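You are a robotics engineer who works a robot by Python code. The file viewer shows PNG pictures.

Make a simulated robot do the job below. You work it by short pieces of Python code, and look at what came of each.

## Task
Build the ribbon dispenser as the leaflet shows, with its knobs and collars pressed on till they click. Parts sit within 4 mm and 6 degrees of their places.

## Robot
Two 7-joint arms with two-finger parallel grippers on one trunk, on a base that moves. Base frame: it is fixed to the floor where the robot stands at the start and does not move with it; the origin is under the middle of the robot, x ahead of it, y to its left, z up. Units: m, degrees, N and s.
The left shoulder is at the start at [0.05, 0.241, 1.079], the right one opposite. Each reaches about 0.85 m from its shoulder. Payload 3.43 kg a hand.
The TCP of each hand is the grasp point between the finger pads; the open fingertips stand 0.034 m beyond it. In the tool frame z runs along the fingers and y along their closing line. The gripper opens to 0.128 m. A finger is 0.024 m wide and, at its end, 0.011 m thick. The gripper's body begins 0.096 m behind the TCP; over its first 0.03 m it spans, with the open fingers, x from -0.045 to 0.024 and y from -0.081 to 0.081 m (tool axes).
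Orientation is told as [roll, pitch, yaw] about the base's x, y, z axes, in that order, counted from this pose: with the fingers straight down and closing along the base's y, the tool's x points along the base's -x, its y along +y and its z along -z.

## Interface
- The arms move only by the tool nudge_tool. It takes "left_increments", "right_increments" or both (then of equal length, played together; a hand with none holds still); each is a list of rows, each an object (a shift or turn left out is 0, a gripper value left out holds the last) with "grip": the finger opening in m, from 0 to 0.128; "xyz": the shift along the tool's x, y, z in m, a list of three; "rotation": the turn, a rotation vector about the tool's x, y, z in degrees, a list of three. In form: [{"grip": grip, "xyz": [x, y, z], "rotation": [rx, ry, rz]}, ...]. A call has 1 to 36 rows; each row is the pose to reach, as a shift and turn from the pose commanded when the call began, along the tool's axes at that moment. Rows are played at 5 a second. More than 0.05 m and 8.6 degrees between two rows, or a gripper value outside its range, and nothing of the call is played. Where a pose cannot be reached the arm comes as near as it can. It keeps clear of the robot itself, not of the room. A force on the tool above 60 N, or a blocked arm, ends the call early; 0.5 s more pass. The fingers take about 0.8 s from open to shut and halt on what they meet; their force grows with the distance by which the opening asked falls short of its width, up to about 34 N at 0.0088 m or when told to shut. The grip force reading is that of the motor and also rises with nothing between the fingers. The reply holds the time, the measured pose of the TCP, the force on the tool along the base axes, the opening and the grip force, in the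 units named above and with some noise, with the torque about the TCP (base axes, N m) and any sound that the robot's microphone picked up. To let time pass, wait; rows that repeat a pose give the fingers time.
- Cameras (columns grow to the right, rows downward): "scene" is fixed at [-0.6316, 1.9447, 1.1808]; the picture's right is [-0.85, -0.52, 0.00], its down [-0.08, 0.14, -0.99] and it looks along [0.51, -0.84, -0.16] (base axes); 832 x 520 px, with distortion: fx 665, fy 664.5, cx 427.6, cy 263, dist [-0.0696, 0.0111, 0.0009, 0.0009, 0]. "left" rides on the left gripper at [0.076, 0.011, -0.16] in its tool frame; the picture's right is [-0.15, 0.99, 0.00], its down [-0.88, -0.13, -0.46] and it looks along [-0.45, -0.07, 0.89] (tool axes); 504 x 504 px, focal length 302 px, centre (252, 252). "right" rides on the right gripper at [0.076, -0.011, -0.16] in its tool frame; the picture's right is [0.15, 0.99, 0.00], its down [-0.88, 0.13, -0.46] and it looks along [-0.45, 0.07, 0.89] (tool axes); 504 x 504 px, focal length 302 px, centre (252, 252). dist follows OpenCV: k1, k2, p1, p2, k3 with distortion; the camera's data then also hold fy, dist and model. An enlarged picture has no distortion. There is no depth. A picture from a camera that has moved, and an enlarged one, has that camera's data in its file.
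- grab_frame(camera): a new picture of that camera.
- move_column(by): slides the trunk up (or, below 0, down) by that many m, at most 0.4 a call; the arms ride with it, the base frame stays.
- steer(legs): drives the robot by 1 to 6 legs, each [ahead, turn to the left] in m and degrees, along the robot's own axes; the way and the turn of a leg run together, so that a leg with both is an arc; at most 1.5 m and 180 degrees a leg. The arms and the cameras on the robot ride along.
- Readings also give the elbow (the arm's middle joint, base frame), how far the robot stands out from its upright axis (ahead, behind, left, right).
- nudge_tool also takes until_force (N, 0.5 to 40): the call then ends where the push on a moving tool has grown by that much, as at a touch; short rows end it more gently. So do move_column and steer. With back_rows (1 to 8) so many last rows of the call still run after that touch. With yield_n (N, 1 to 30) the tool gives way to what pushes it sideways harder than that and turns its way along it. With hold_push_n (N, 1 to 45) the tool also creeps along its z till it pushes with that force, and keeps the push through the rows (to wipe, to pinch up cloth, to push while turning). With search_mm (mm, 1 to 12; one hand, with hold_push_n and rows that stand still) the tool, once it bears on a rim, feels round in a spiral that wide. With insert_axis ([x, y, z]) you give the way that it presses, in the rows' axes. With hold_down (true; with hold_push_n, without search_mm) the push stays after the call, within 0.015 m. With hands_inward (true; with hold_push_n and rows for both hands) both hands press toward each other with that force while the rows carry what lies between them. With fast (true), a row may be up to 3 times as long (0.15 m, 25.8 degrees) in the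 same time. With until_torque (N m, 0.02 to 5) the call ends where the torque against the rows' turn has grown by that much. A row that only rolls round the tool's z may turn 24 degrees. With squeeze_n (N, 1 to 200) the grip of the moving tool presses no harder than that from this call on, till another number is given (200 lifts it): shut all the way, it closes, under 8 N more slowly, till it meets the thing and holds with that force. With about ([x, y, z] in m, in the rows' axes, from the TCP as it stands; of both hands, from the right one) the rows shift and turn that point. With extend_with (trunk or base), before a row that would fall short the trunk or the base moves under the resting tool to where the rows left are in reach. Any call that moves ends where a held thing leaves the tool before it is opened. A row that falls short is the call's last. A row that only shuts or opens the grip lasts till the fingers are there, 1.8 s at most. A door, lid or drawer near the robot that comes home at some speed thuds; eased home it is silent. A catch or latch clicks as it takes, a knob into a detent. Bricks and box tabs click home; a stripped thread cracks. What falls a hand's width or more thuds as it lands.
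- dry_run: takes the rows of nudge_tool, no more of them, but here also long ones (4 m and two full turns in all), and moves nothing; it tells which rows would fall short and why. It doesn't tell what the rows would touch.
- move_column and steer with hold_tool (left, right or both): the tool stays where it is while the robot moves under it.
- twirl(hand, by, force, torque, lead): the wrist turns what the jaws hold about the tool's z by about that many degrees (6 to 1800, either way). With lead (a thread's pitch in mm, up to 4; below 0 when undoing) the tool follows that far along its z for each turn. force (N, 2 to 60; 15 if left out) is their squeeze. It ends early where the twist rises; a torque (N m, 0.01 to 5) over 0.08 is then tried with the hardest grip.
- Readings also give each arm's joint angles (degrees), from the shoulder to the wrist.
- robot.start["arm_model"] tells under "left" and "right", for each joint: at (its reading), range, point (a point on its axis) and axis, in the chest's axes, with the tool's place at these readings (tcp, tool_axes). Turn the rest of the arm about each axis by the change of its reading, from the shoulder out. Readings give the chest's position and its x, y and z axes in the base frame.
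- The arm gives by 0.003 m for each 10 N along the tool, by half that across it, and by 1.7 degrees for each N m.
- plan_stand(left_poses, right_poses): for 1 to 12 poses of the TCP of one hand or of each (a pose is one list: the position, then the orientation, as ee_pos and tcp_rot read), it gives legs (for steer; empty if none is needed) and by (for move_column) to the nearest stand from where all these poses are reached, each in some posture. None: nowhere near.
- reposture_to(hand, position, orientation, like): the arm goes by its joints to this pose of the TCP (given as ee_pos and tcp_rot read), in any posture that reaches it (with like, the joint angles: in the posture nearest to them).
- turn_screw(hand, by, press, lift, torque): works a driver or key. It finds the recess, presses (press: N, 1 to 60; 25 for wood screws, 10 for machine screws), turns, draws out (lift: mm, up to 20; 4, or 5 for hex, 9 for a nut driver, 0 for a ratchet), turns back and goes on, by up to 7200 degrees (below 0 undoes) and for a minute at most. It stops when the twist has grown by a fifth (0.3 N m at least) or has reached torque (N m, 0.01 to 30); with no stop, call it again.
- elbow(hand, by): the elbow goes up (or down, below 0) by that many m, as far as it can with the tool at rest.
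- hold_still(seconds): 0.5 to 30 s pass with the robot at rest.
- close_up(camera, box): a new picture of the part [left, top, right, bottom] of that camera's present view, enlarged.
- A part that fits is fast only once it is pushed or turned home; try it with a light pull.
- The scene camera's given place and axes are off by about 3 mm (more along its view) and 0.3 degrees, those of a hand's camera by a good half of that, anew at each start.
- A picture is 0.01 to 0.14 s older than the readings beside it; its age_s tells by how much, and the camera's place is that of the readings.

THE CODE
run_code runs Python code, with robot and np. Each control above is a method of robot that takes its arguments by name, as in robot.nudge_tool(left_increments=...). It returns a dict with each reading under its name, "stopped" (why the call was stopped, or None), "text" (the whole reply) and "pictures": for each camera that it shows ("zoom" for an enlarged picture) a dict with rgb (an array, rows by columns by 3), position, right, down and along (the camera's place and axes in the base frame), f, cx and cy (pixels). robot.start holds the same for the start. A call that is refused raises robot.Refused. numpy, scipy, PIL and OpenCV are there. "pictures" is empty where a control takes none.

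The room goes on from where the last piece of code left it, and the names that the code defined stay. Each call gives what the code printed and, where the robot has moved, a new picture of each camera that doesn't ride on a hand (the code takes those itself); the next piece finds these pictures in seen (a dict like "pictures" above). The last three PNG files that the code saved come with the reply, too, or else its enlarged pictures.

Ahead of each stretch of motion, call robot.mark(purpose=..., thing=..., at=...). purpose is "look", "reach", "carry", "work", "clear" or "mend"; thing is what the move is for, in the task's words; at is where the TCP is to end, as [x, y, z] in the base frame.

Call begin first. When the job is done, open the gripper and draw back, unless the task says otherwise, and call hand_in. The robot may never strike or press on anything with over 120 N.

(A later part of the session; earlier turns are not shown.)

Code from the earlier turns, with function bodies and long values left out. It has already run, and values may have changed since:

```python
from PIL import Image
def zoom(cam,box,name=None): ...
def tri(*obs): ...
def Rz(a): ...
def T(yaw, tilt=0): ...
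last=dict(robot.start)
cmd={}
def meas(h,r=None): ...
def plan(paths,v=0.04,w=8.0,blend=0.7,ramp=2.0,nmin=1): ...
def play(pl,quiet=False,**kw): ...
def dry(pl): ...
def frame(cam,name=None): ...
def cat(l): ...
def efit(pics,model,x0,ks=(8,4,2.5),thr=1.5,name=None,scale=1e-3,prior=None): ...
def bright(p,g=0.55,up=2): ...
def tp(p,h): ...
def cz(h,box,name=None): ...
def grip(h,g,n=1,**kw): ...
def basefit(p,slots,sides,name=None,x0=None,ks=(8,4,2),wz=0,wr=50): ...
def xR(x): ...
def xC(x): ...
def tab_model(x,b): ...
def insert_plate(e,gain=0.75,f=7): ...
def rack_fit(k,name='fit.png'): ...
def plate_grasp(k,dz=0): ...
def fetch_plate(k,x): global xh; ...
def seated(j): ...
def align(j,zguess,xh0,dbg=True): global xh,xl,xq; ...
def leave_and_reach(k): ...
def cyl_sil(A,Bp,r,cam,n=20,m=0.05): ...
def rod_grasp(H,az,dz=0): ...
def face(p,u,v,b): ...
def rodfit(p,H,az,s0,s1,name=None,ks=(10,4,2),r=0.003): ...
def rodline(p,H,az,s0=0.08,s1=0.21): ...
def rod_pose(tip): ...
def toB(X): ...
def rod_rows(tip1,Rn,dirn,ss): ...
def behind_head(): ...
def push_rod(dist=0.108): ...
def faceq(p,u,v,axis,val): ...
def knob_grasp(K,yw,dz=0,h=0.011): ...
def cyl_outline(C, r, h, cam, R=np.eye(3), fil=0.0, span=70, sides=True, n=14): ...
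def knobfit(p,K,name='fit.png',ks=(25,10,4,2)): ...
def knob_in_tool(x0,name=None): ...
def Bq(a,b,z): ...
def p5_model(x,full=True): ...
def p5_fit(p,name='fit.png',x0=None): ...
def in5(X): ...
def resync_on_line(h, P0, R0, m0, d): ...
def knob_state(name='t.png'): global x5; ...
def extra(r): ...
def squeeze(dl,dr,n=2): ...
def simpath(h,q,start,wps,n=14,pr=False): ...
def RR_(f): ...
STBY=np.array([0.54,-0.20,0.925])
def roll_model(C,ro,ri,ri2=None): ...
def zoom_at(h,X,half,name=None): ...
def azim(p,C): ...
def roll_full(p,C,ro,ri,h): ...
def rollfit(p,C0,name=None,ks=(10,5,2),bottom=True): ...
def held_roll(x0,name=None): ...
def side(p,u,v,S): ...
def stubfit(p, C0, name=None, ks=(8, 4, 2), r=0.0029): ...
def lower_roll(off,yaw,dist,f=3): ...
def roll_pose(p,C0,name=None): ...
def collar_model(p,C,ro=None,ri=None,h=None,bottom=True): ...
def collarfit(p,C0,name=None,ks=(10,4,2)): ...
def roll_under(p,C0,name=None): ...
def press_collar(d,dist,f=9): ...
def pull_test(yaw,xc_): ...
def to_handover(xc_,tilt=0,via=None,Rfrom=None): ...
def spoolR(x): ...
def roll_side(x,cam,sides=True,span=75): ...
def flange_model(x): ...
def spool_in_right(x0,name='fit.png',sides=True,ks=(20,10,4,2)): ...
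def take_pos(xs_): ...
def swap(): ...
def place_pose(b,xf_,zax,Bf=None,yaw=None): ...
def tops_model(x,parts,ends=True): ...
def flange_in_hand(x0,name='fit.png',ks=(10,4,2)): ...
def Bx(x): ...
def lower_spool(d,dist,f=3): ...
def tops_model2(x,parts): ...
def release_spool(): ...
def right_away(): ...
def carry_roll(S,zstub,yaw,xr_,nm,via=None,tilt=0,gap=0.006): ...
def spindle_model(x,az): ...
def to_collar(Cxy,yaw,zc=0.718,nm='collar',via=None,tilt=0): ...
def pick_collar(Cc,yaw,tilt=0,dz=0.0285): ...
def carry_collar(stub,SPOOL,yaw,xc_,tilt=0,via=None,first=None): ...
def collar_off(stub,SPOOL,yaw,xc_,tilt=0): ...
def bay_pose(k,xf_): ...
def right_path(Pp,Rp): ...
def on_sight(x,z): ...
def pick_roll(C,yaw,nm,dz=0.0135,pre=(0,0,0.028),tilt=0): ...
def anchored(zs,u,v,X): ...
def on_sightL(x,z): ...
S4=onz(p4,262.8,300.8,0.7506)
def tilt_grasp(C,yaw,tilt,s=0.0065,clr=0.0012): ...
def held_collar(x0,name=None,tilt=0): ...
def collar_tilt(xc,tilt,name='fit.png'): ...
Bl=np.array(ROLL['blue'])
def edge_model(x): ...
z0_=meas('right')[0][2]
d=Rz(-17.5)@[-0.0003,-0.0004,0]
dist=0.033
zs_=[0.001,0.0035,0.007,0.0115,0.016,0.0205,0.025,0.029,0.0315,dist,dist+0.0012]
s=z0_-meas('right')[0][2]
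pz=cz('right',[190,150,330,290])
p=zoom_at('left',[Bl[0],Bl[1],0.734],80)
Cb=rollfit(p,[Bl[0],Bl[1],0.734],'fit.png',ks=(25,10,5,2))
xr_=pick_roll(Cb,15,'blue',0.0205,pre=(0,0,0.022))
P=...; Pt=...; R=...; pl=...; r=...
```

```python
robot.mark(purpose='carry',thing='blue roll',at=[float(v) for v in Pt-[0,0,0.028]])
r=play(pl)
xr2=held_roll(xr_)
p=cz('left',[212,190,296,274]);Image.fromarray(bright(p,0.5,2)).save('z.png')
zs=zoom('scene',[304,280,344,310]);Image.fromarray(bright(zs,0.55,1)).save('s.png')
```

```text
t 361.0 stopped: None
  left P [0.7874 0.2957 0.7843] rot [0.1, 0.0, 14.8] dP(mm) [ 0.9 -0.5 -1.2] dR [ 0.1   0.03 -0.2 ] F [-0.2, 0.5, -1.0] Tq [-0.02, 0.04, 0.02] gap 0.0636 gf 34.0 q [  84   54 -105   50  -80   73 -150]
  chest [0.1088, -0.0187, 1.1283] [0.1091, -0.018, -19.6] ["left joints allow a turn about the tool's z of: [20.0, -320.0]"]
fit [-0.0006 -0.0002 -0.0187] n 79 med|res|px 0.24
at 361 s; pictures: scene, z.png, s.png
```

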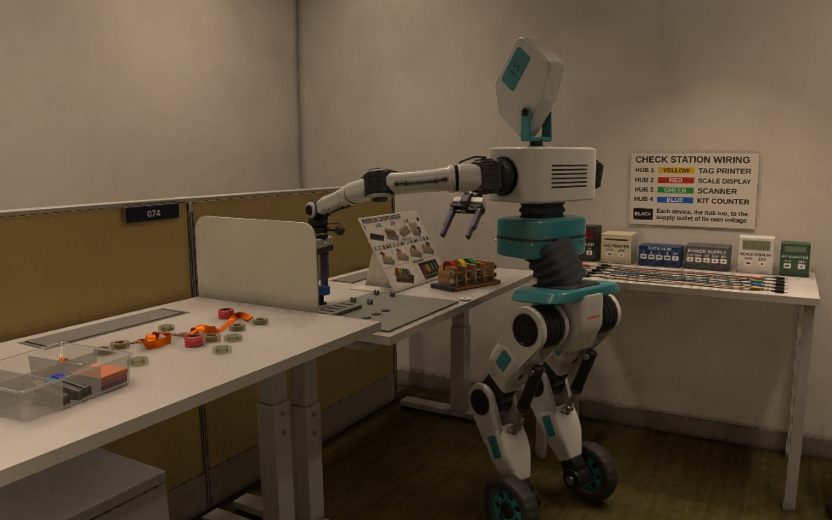

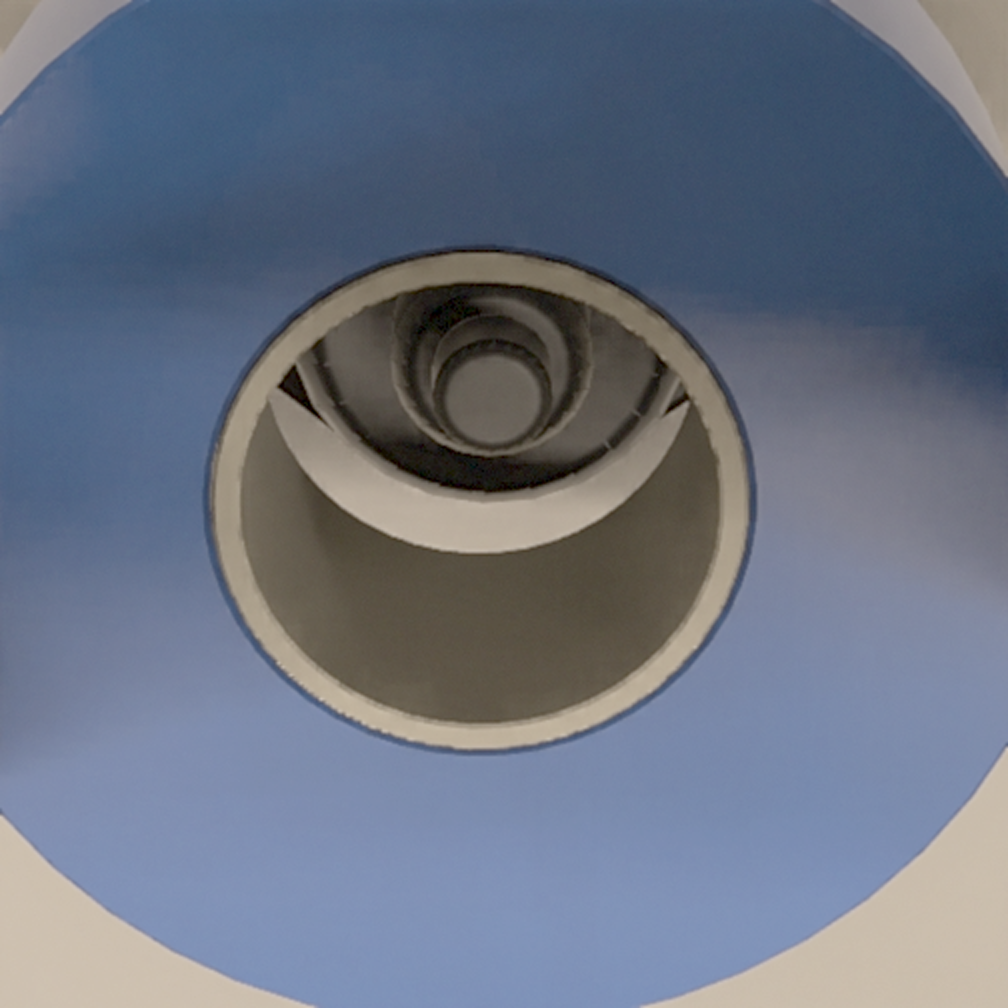

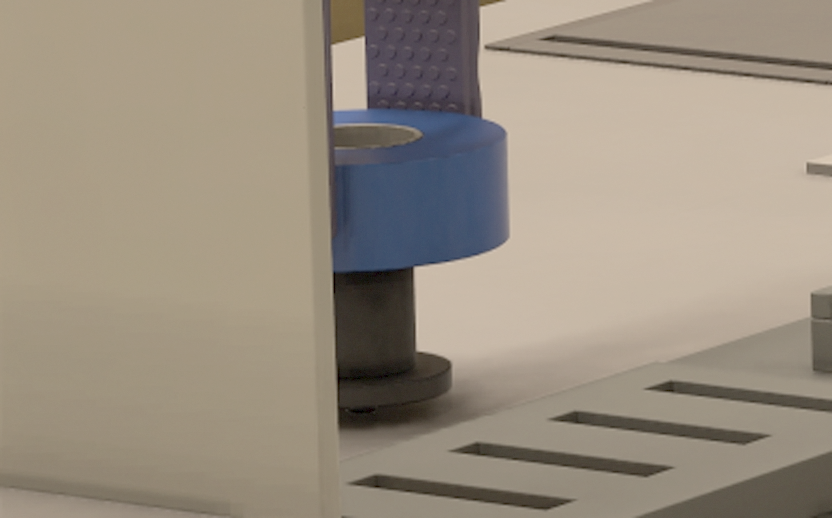

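```python
r=lower_roll(np.array([0.0002,0.0008]),15,0.0280,2.5)
p=cz('left',[212,190,296,274]);Image.fromarray(bright(p,0.5,2)).save('z.png')
zs=zoom('scene',[304,280,344,310]);Image.fromarray(bright(zs,0.55,1)).save('s.png')
xr2=held_roll(xr2)
```

```text
t 363.6 stopped: None
  left P [0.7877 0.2964 0.7565] rot [0.1, 0.0, 14.8] dP(mm) [ 1.2 -0.4 -0.5] dR [ 0.1   0.03 -0.2 ] F [-0.1, 0.8, 1.4] Tq [-0.01, 0.03, -0.02] gap 0.0636 gf 33.7 q [  80   52 -104   47  -79   70 -152]
  chest [0.1086, -0.0188, 1.1283] [0.1091, -0.018, -19.6] ["left joints allow a turn about the tool's z of: [20.0, -330.0]"]
sank 27.800000000000047 []
fit [-0.0006 -0.0002 -0.0187] n 79 med|res|px 0.25
at 364 s; pictures: scene, z.png, s.png
```

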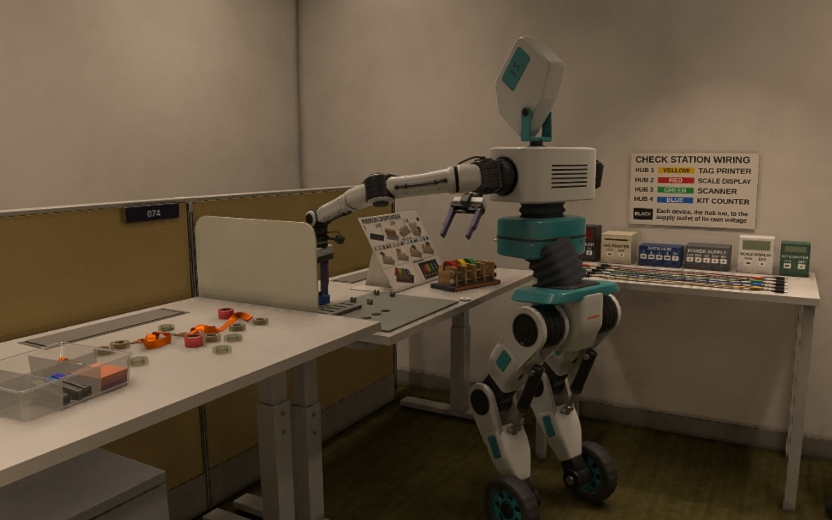

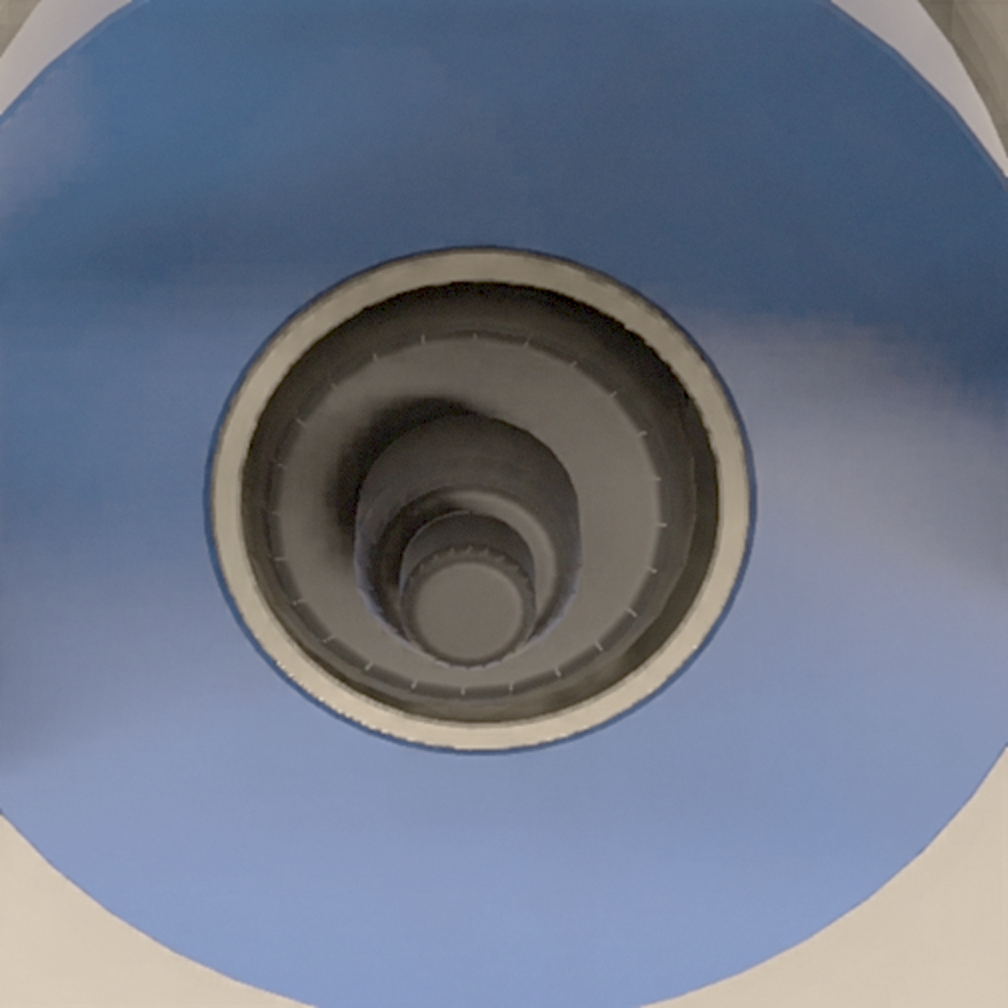

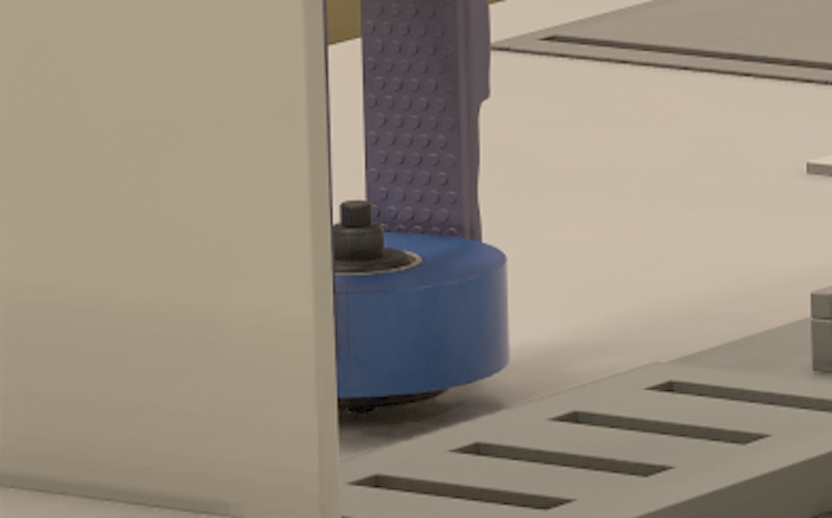

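```python
P,R=cmd['left'];Cr=P+Rz(15)@xr2
robot.mark(purpose='clear',thing='blue roll',at=[float(v) for v in P+[0,0,0.05]])
r=play({'left':[(P,R,0.068),(P,R,0.078)]})
p=cz('left',[175,155,335,315])
xs=roll_pose(p,Cr,'fit.png');print(Cr,xs)
zs=zoom('scene',[304,280,344,310]);Image.fromarray(bright(zs,0.55,1)).save('s.png')
```

```text
t 365.0 stopped: None
  left P [0.7875 0.2962 0.7562] rot [0.2, 0.0, 14.7] dP(mm) [ 1.  -0.6 -0.8] dR [ 0.19  0.05 -0.3 ] F [-0.5, 0.0, 0.5] Tq [0.0, -0.01, 0.04] gap 0.0774 gf 0.1 q [  80   52 -104   47  -79   70 -152]
  chest [0.1088, -0.0187, 1.1283] [0.1091, -0.018, -19.6] ["left joints allow a turn about the tool's z of: [20.0, -330.0]"]
fit [ 0.786   0.2966  0.7388 -0.0002  0.0001] n 80 med|res|px 0.21
[0.7859 0.2965 0.7383] [ 0.786   0.2966  0.7388 -0.0002  0.0001]
at 365 s; pictures: scene, fit.png, s.png
```

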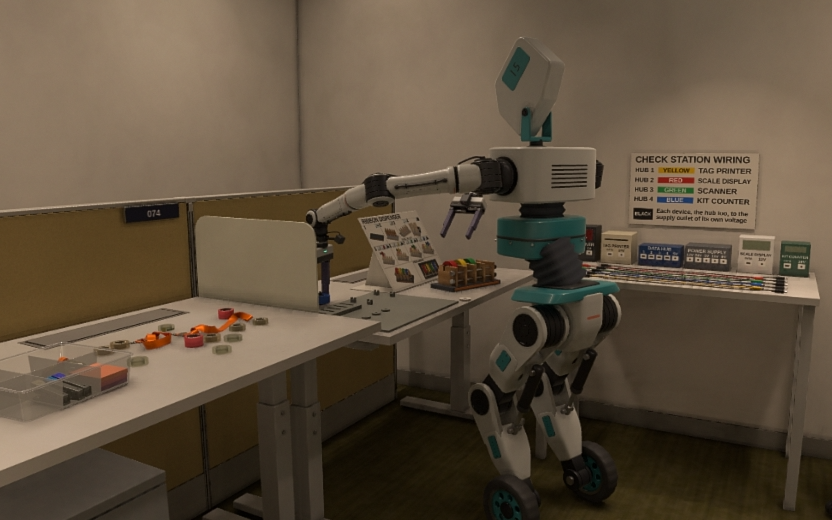

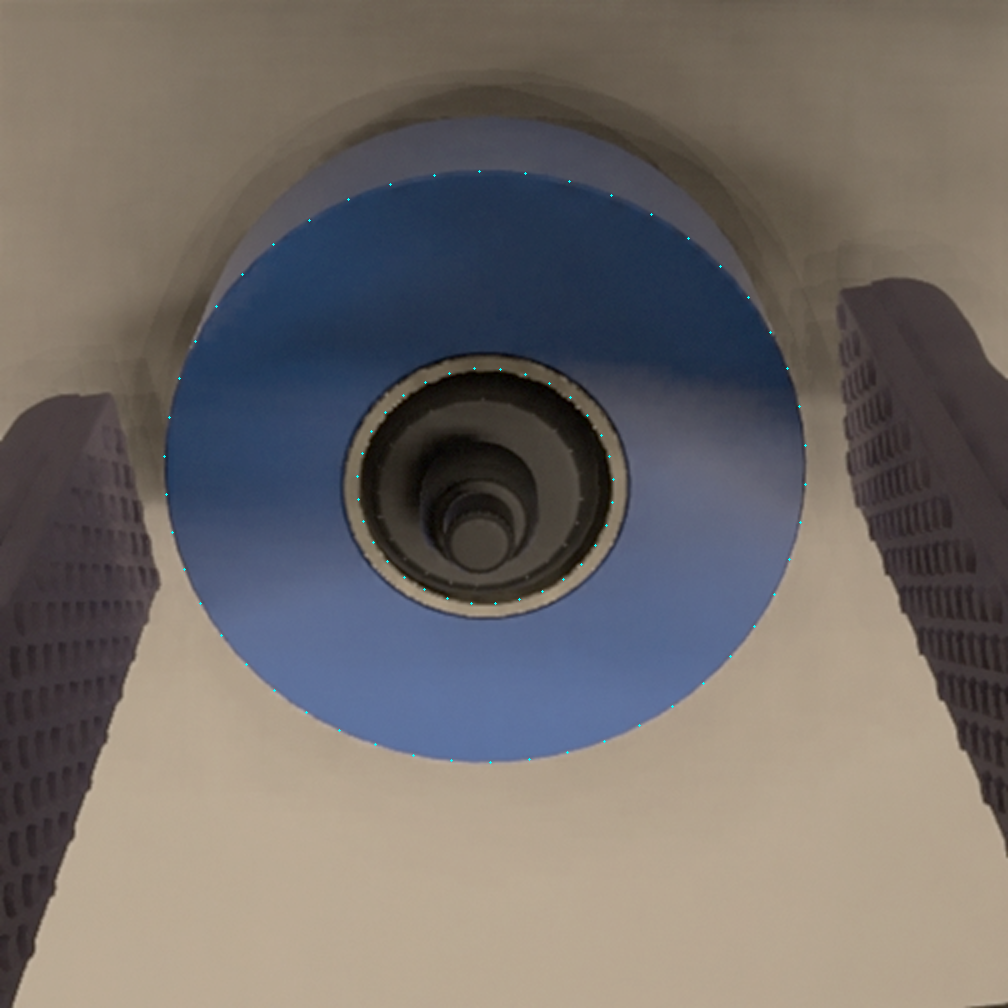

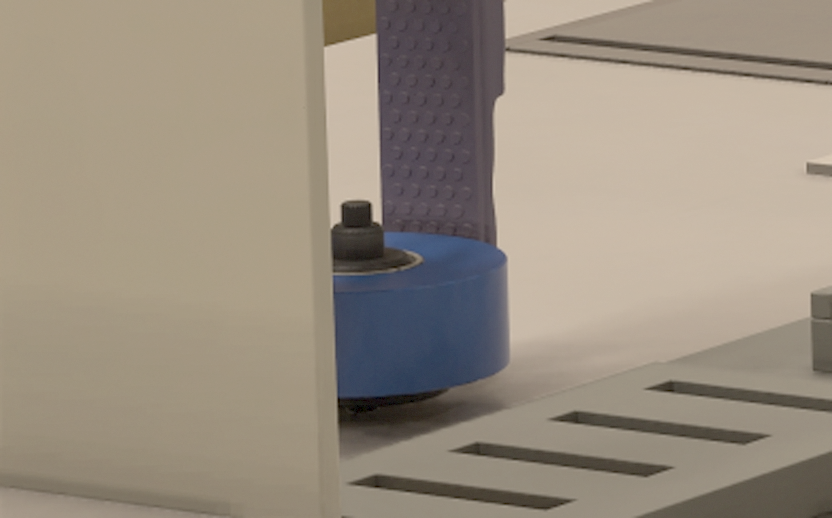

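```python
SPOOL=np.array([0.7860,0.2966,0.7384]);stub=SPOOL+[0,0,0.0125]+Rz(15)@[-0.0001,-0.0006,0]
P,R=cmd['left'];yaw=15;Rt=T(yaw);Pg=np.array([0.413,-0.0155,0.764])
wps=[(P+[0,0,0.028],R,None,0.012),(P+[-0.008,-0.006,0.056],R,None,0.022),([0.56,0.10,0.805],Rt,0.056),(Pg+[0.025,0.018,0.018],Rt,0.056),(Pg,Rt,None,0.015)]
pl=plan({'left':wps});r=dry(pl)
if 'every row is in reach' in r['text']:
    robot.mark(purpose='reach',thing='collar',at=[float(v) for v in Pg-[0,0,0.024]])
    r=play(pl)
    p=zoom_at('left',[0.413,-0.0155,0.712],45)
    Cc=collarfit(p,[0.413,-0.0155,0.712],'fit.png',ks=(30,12,4,2))
    frame('left','l.png')
    zs=zoom('scene',[304,280,344,310]);Image.fromarray(bright(zs,0.55,1)).save('s.png')
```

```text
20 rows; every row is in reach
t 369.3 stopped: None
  left P [ 0.4116 -0.0139  0.7616] rot [0.2, 0.0, 14.8] dP(mm) [-1.4  1.6 -2.4] dR [ 0.19  0.05 -0.2 ] F [-0.4, -0.3, -0.2] Tq [0.01, 0.02, 0.02] gap 0.0565 gf 0.0 q [  81   33 -110  129 -112   76  -45]
  chest [0.1078, -0.0193, 1.1266] [0.1091, -0.018, -19.6] ["left joints allow a turn about the tool's z of: [140.0, -240.0]"]
fit [ 0.4137 -0.0169  0.7118] n 72 med|res|px 0.19
at 369 s; pictures: scene, fit.png, l.png, s.png
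```

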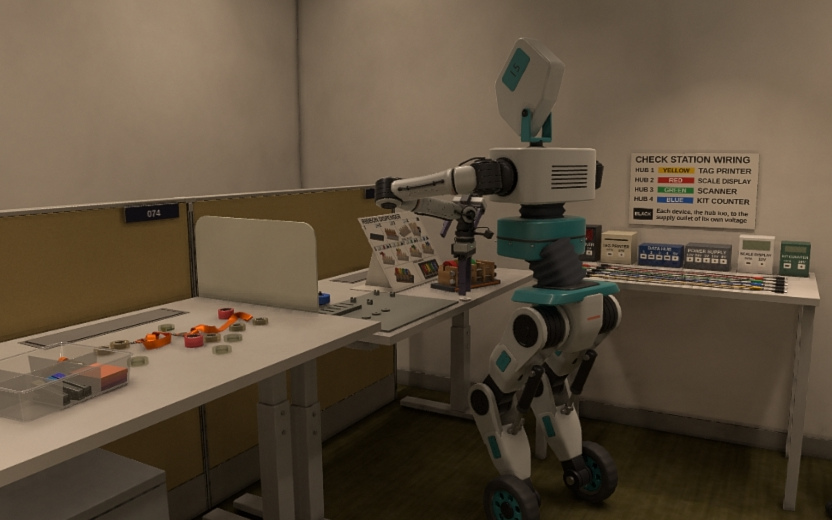

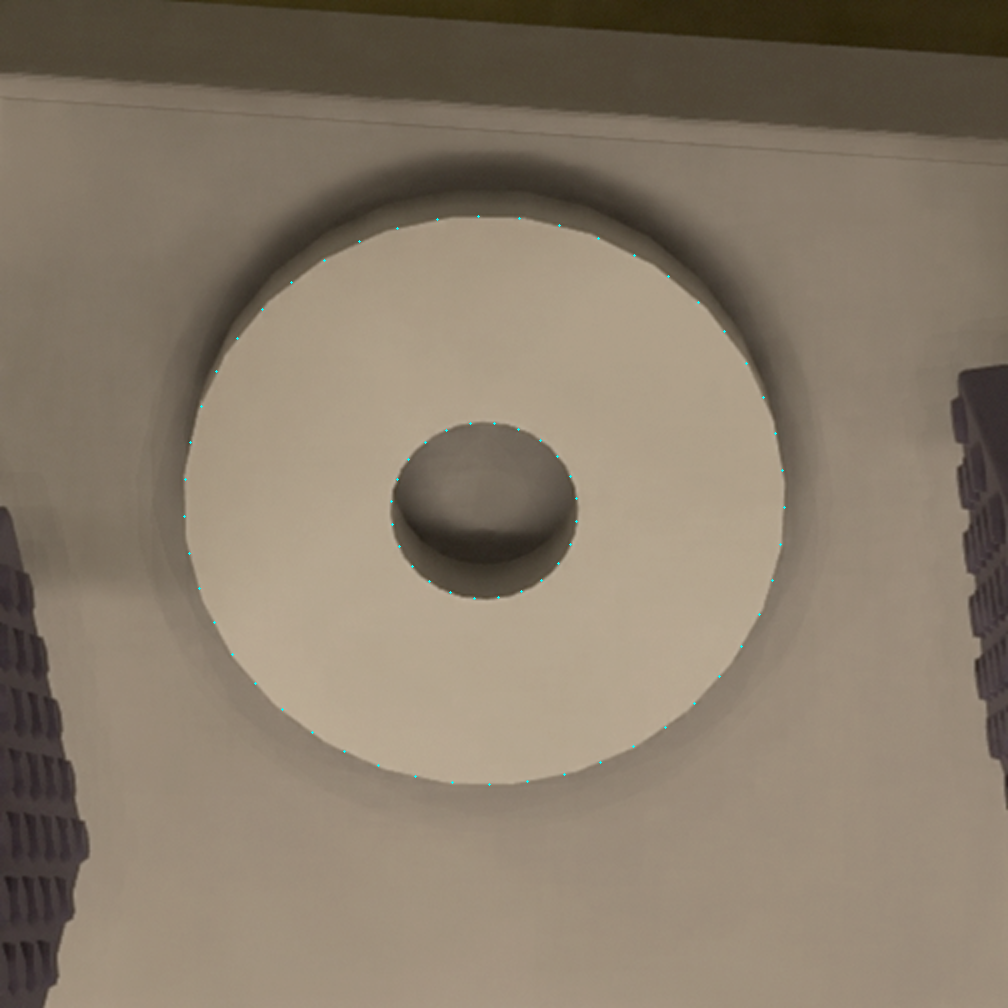

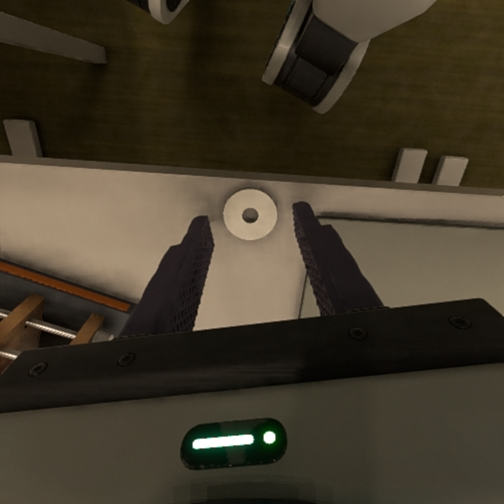

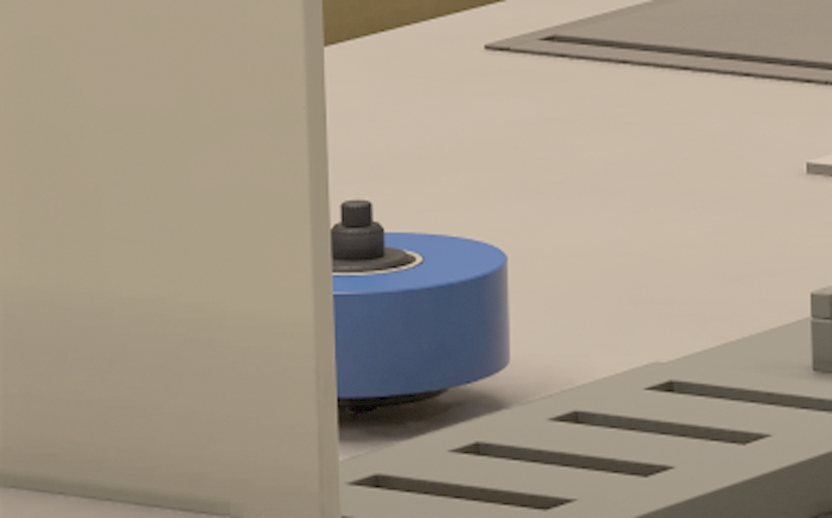

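```python
xc4=pick_collar(Cc,15,dz=0.0287);print(xc4)
if xc4 is not None:
    P,R=cmd['left']
    off,xc4=carry_collar(stub,SPOOL,15,xc4,first=[(P+[0.001,0,0.02],R,None,0.012),(P+[0.03,0.022,0.048],R,None,0.025)],via=[([0.58,0.125,0.81],T(15))])
    zs=zoom('scene',[304,278,344,308]);Image.fromarray(bright(zs,0.55,1)).save('s.png')
    p=cz('left',[230,203,272,245]);Image.fromarray(bright(p,0.5,2)).save('z.png')
```

```text
t 371.0 stopped: None
  left P [ 0.4133 -0.0159  0.7396] rot [0.2, 0.0, 14.8] dP(mm) [-0.4  1.  -0.9] dR [ 0.19  0.05 -0.2 ] F [0.2, 0.0, -0.1] Tq [-0.05, 0.0, -0.02] gap 0.0565 gf 0.0 q [  78   32 -112  126 -115   75  -46]
  chest [0.1078, -0.0193, 1.1266] [0.1091, -0.018, -19.6] ["left joints allow a turn about the tool's z of: [140.0, -250.0]"]
fit [-0.0001  0.0005 -0.0295] n 72 med|res|px 0.2
t 371.7 stopped: None
  left P [ 0.4133 -0.0159  0.7396] rot [0.2, 0.0, 14.8] dP(mm) [-0.4  1.  -0.9] dR [ 0.19  0.05 -0.2 ] F [-1.0, -0.1, -0.2] Tq [0.01, 0.03, 0.02] gap 0.0377 gf 33.8 q [  78   32 -112  126 -115   75  -46]
  chest [0.1078, -0.0193, 1.1266] [0.1091, -0.018, -19.6] ["left joints allow a turn about the tool's z of: [140.0, -250.0]"]
fit [-0.0002 -0.0002 -0.0293] n 71 med|res|px 0.21
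[-0.0002 -0.0002 -0.0293]
20 rows; every row is in reach
t 376.0 stopped: None
  left P [0.7865 0.2949 0.79  ] rot [0.1, -0.1, 14.6] dP(mm) [ 0.3 -1.4 -1.2] dR [ 0.12 -0.07 -0.4 ] F [0.2, -0.4, 0.5] Tq [0.0, -0.01, -0.01] gap 0.0377 gf 34.2 q [  85   55 -105   51  -80   74 -150]
  chest [0.1084, -0.019, 1.1282] [0.1091, -0.018, -19.6] ["left joints allow a turn about the tool's z of: [20.0, -320.0]"]
fit [-0.0001 -0.0002 -0.0296] n 69 med|res|px 0.15
fit [0.7863 0.2961 0.7366] n 52 med|res|px 0.57
stub top from collar top centre [  0.2083  -0.5714 -12.5644] scene right 0.11934869459274405
at 376 s; pictures: scene, fit.png, s.png, z.png
```

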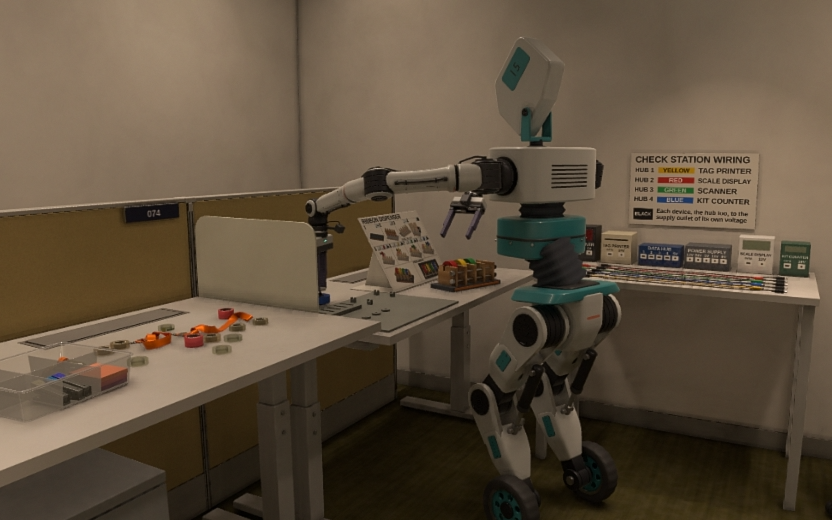

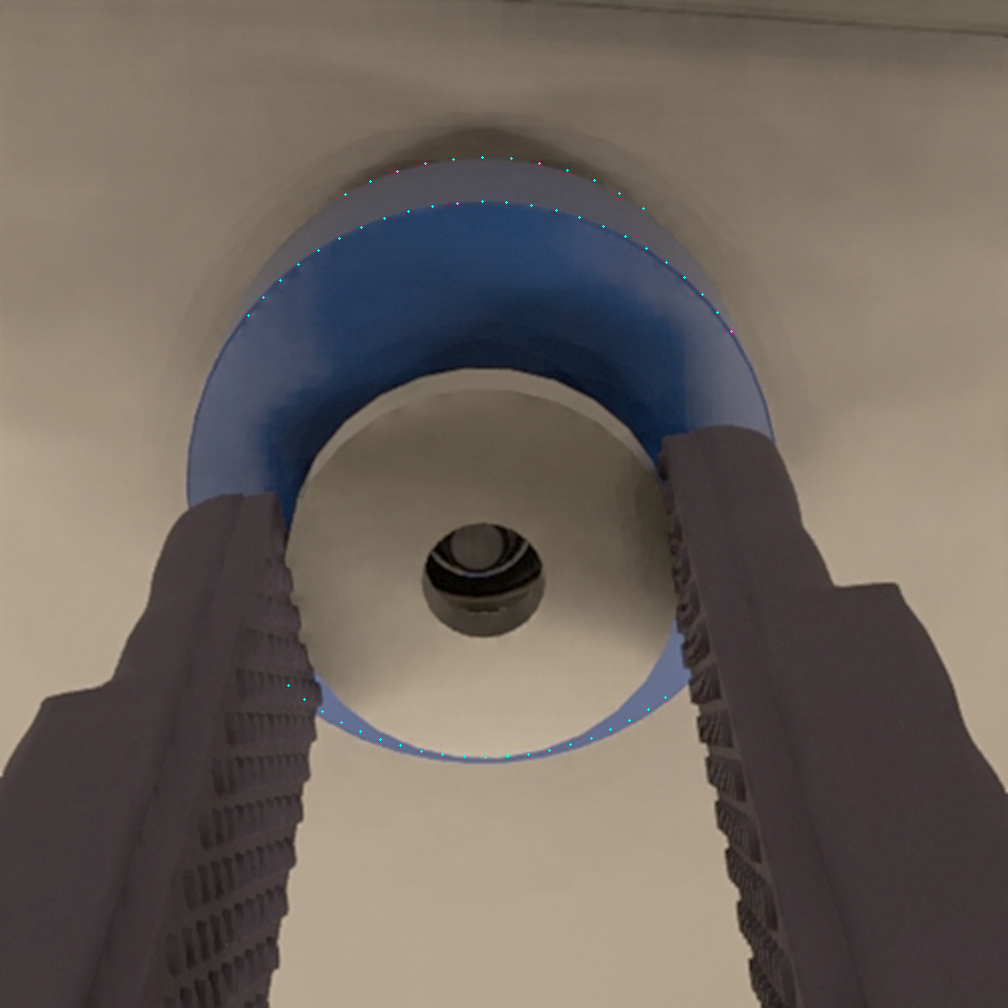

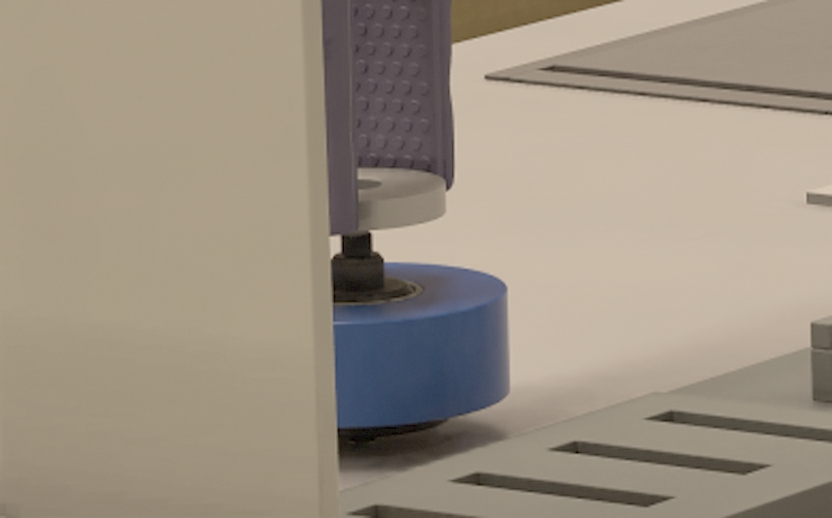

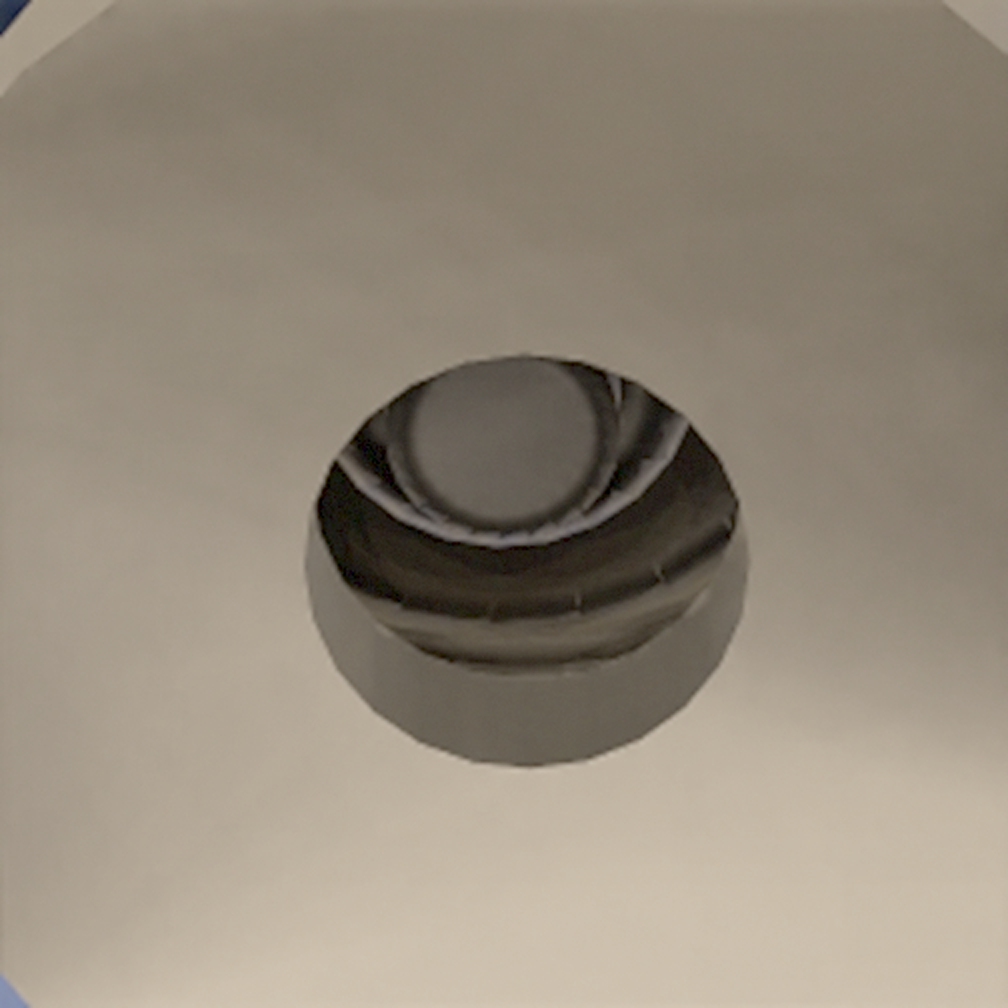

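```python
P,R=cmd['left'];Ct=P+Rz(15)@xc4
za=anchored(zs,354.5,184,Ct)
st,e=tri((p,251.8,217.8),(za,356.3,235));d=st-Ct;print(d*1000,e)
if np.hypot(*d[:2])<0.0015 and max(e)<0.6:
    r=press_collar(np.r_[d[:2]*0.85,0],-d[2]+0.0045)
    zs=zoom('scene',[304,278,344,308]);Image.fromarray(bright(zs,0.55,1)).save('s.png')
    p=cz('left',[180,140,330,290]);Image.fromarray(bright(p,0.6,2)).save('z.png')
```

```text
[  0.611   -0.6324 -11.594 ] [0.2, 0.2]
t 378.0 stopped: None
  left P [0.787  0.2948 0.774 ] rot [0.1, -0.2, 14.9] dP(mm) [ 0.3 -0.9  1.3] dR [ 0.15 -0.17 -0.1 ] F [0.4, -0.4, 3.8] Tq [-0.01, 0.02, -0.01] gap 0.0377 gf 34.2 q [  83   54 -105   49  -80   72 -150]
  chest [0.108, -0.0192, 1.1282] [0.1091, -0.018, -19.6] ["left joints allow a turn about the tool's z of: [20.0, -320.0]", 'heard: snap']
sank 16.000000000000014 ['heard: snap']
at 378 s; pictures: scene, s.png, z.png
```

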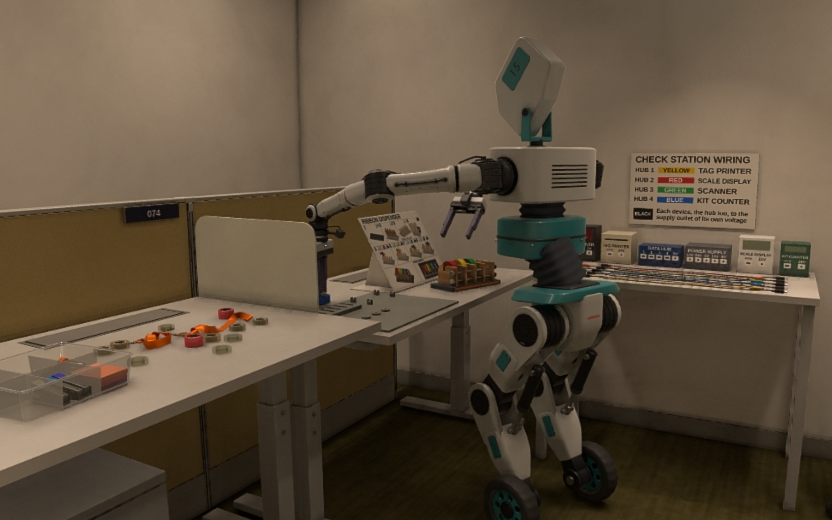

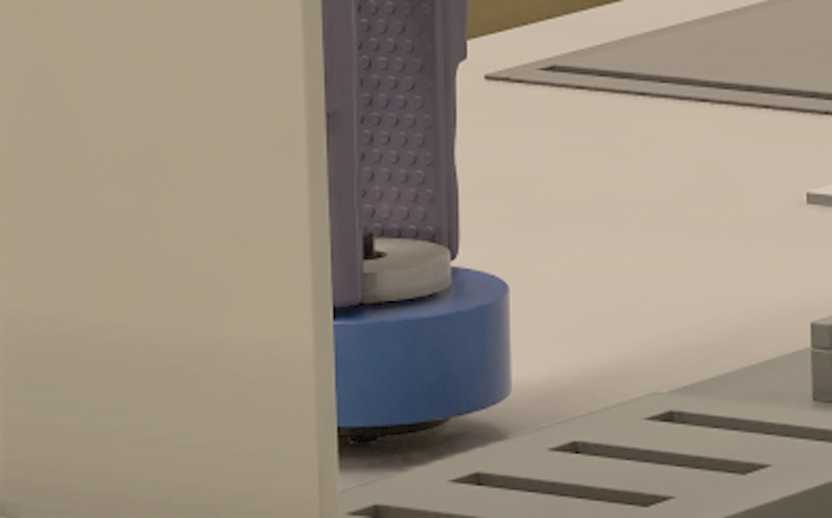

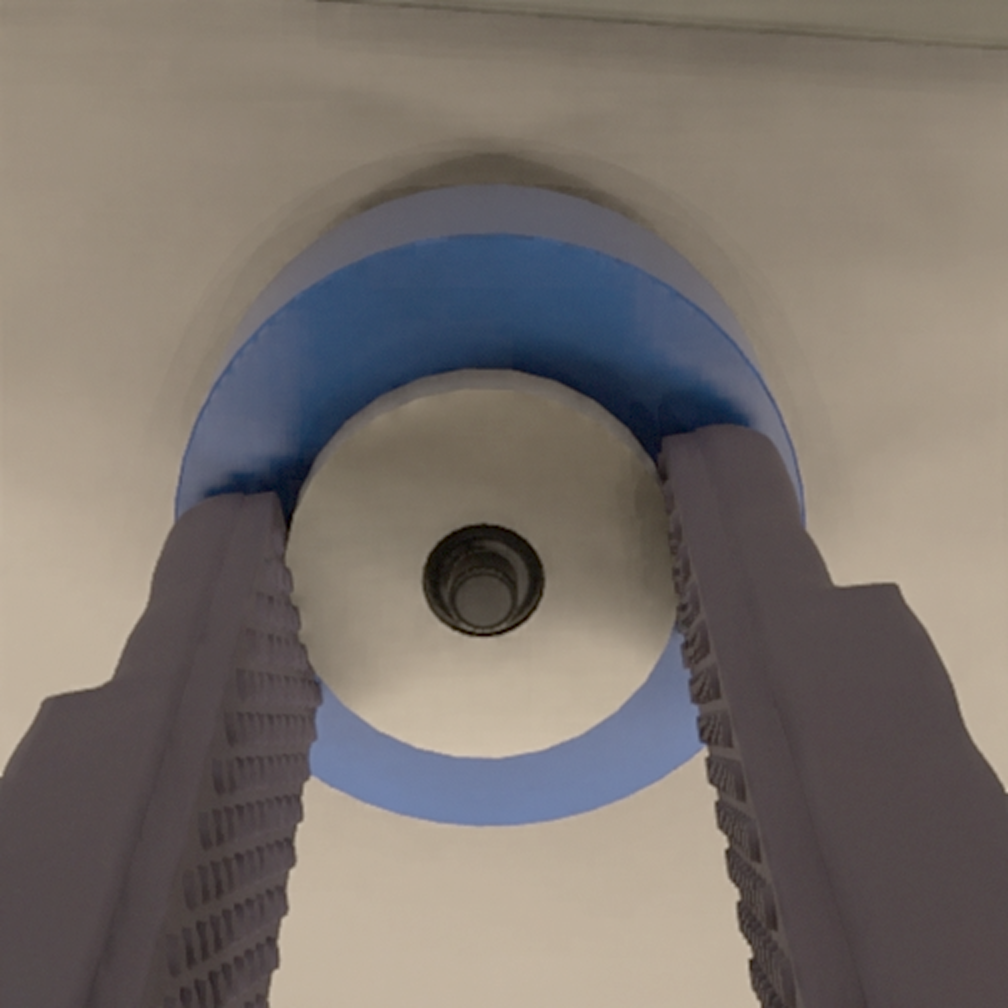

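```python
ok=pull_test(15,xc4);print(ok)
if ok:
    H=np.array([0.555,-0.045,0.87])
    r=to_handover(xc4)
    xs_,p=spool_in_right([-0.004,0.0036,0.083,0,0],'a.png',ks=(30,15,8,4,2))
    frame('right','r.png')
```

```text
fit [0.7858 0.296  0.7566] n 40 med|res|px 0.07
roll top below collar top [ 0.8523 -0.5473  6.5547] F [-0.1, -0.8, 0.4] gap 0.0377 []
True
17 rows; every row is in reach
t 383.2 stopped: None
  left P [ 0.554  -0.0092  0.9038] rot [-44.9, -0.1, -0.3] dP(mm) [-1.1  0.4 -1.2] dR [ 0.1 -0.1 -0.3] F [0.5, -0.5, -1.2] Tq [0.0, 0.02, 0.03] gap 0.0377 gf 34.5 q [  87   74  -99  123  -75   39 -122]
  right P [ 0.5573 -0.1027  0.9242] rot [-0.1, -45.0, 90.1] dP(mm) [ 2.3 -1.8 -1.7] dR [ 0.   -0.07  0.03] F [0.3, 0.3, -0.3] Tq [0.0, -0.01, -0.01] gap 0.0895 gf 0.0 q [  99   19 -110   83  -35   50  109]
  chest [0.1099, -0.018, 1.1316] [0.1091, -0.018, -19.6] ["left joints allow a turn about the tool's z of: [50.0, -310.0]", "right joints allow a turn about the tool's z of: [100.0, -300.0]"]
fit [-0.0051  0.0041  0.0826  0.0007 -0.0001] n 76 med|res|px 0.67
at 383 s; pictures: scene, fit.png, a.png, r.png
```

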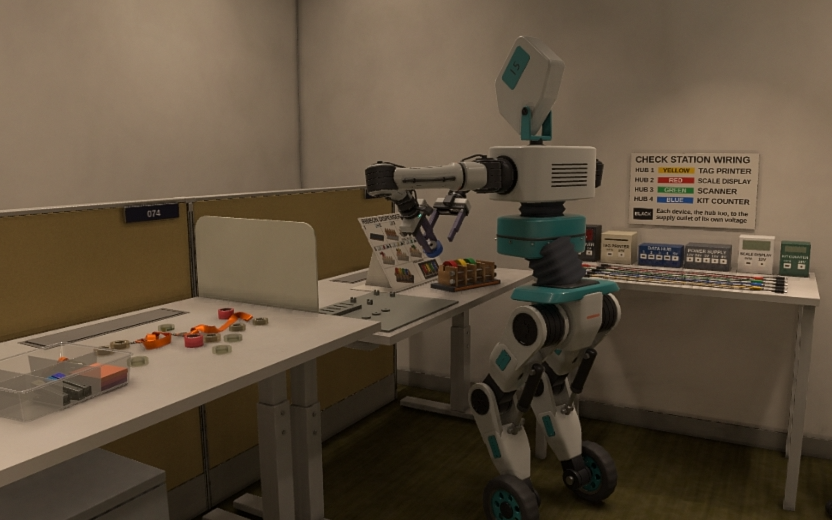

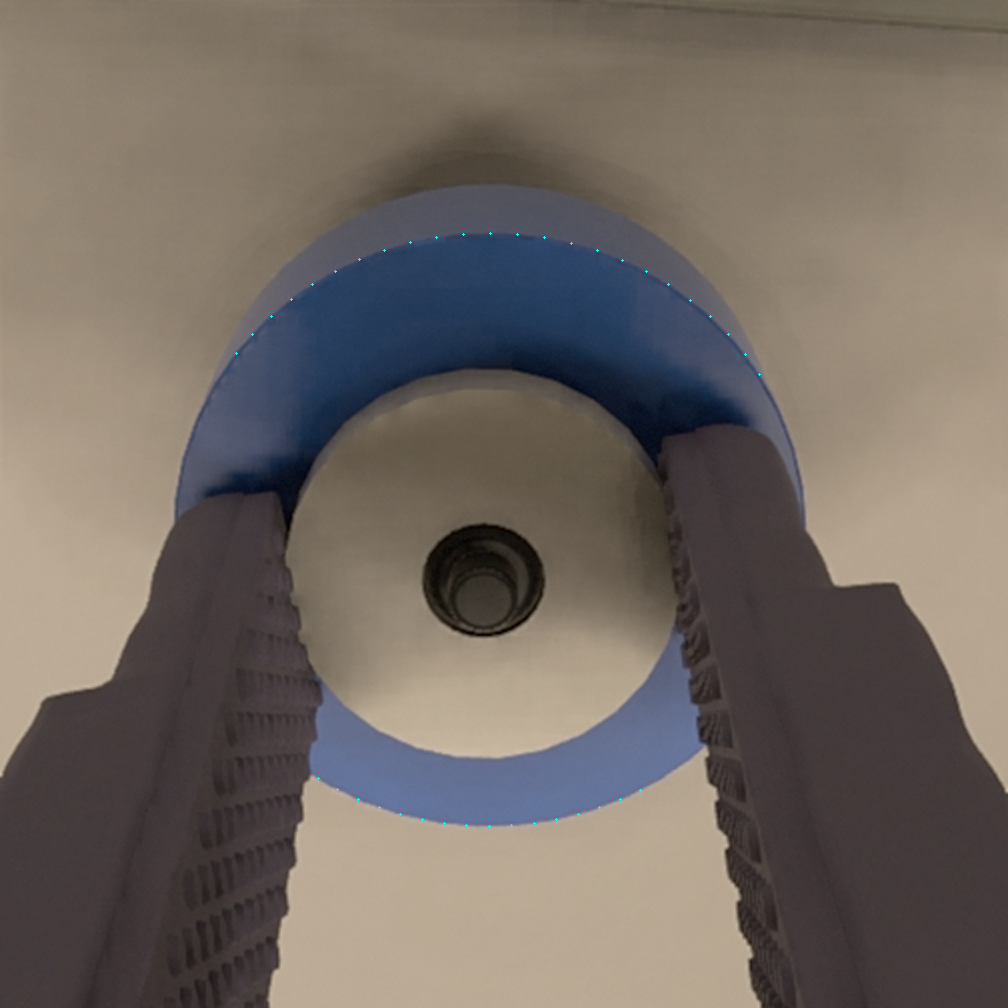

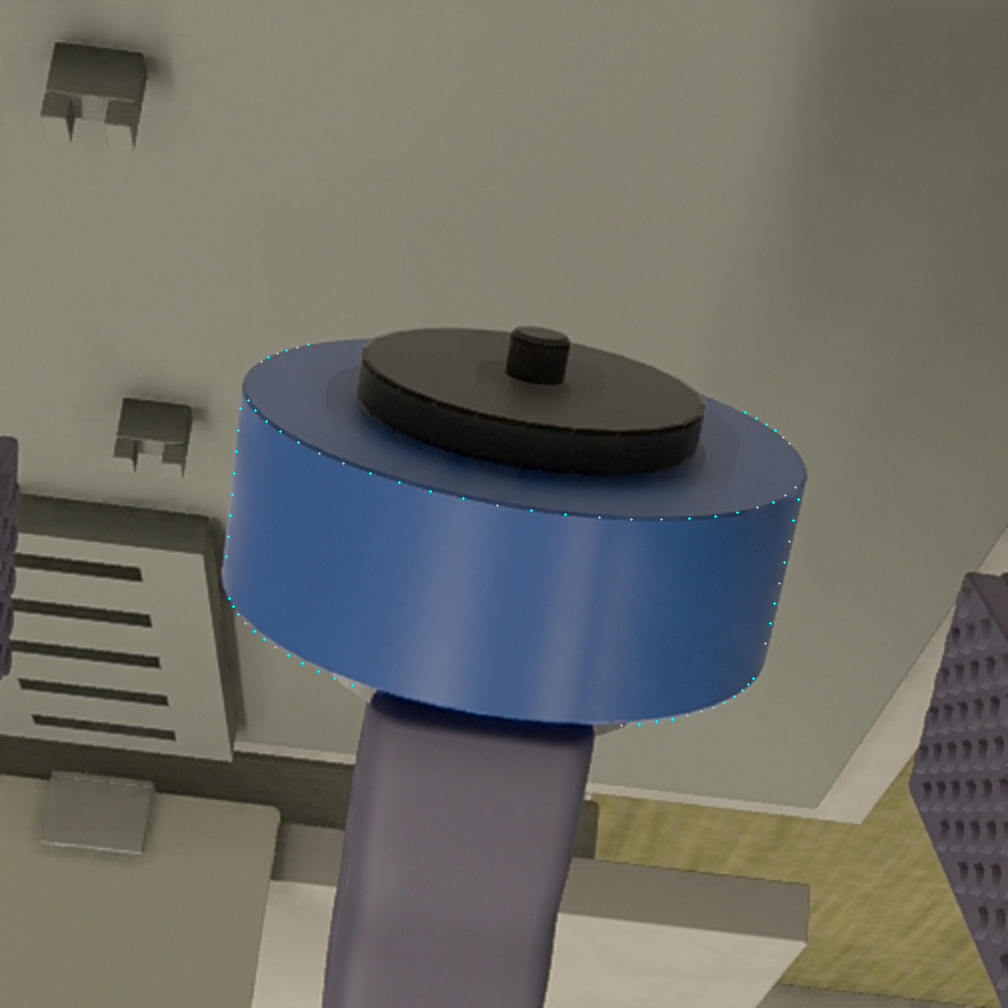

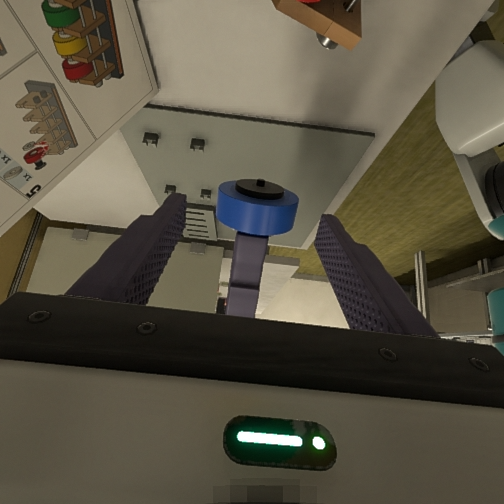

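```python
xs_,p=take_pos(xs_)
print(last['left_force'],last['right_force'])
if abs(xs_[0])<0.002 and abs(xs_[1])<0.0015 and abs(xs_[2]-0.024)<0.003:
    ok=swap();print(ok)
    p=tp(zoom('right',[190,155,325,290]),'right')
    xs2=efit([p],lambda x,i:roll_side(x,p['position'],True),xs_,ks=(8,4,2),name='fit.png')
    xf6,p=flange_in_hand([xs2[0]+0.0184,0.0002,xs2[2]+0.0008,0,0],'a.png',ks=(5,3,2))
    xfb=on_sight(xf6,xs2[2]+0.0008);print(xfb)
```

```text
t 384.8 stopped: None
  right P [ 0.5534 -0.057   0.8866] rot [-0.1, -45.0, 90.1] dP(mm) [ 2.5 -0.4 -2.2] dR [ 0.   -0.07  0.03] F [0.4, -0.9, 0.2] Tq [-0.01, 0.03, 0.0] gap 0.0895 gf 0.0 q [  95   13 -112   82  -37   44  110]
  chest [0.1098, -0.0181, 1.1316] [0.1091, -0.018, -19.6] ["right joints allow a turn about the tool's z of: [100.0, -300.0]"]
fit [ 0.0006  0.0004  0.0234 -0.0002  0.0003] n 71 med|res|px 0.39
[0.2, 0.0, -1.9] [0.4, -0.9, 0.2]
t 386.1 stopped: None
  right P [ 0.5534 -0.057   0.8864] rot [-0.1, -45.0, 90.1] dP(mm) [ 2.5 -0.4 -2.4] dR [ 0.   -0.07  0.03] F [-0.1, -0.6, -1.0] Tq [-0.02, 0.04, 0.01] gap 0.0637 gf 34.0 q [  95   13 -112   82  -37   44  110]
  chest [0.1098, -0.0181, 1.1316] [0.1091, -0.018, -19.6] ["right joints allow a turn about the tool's z of: [100.0, -300.0]"]
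left F [-0.2, 0.0, -1.2]
right F [-0.8, -0.6, -0.1] []
True
fit [ 0.0002  0.      0.0238 -0.0001  0.0001] n 70 med|res|px 0.28
fit [ 0.0185  0.0002  0.0251 -0.0002  0.0002] n 58 med|res|px 0.11
[0.0186 0.0002 0.0246]
at 387 s; pictures: scene, fit.png, a.png
```

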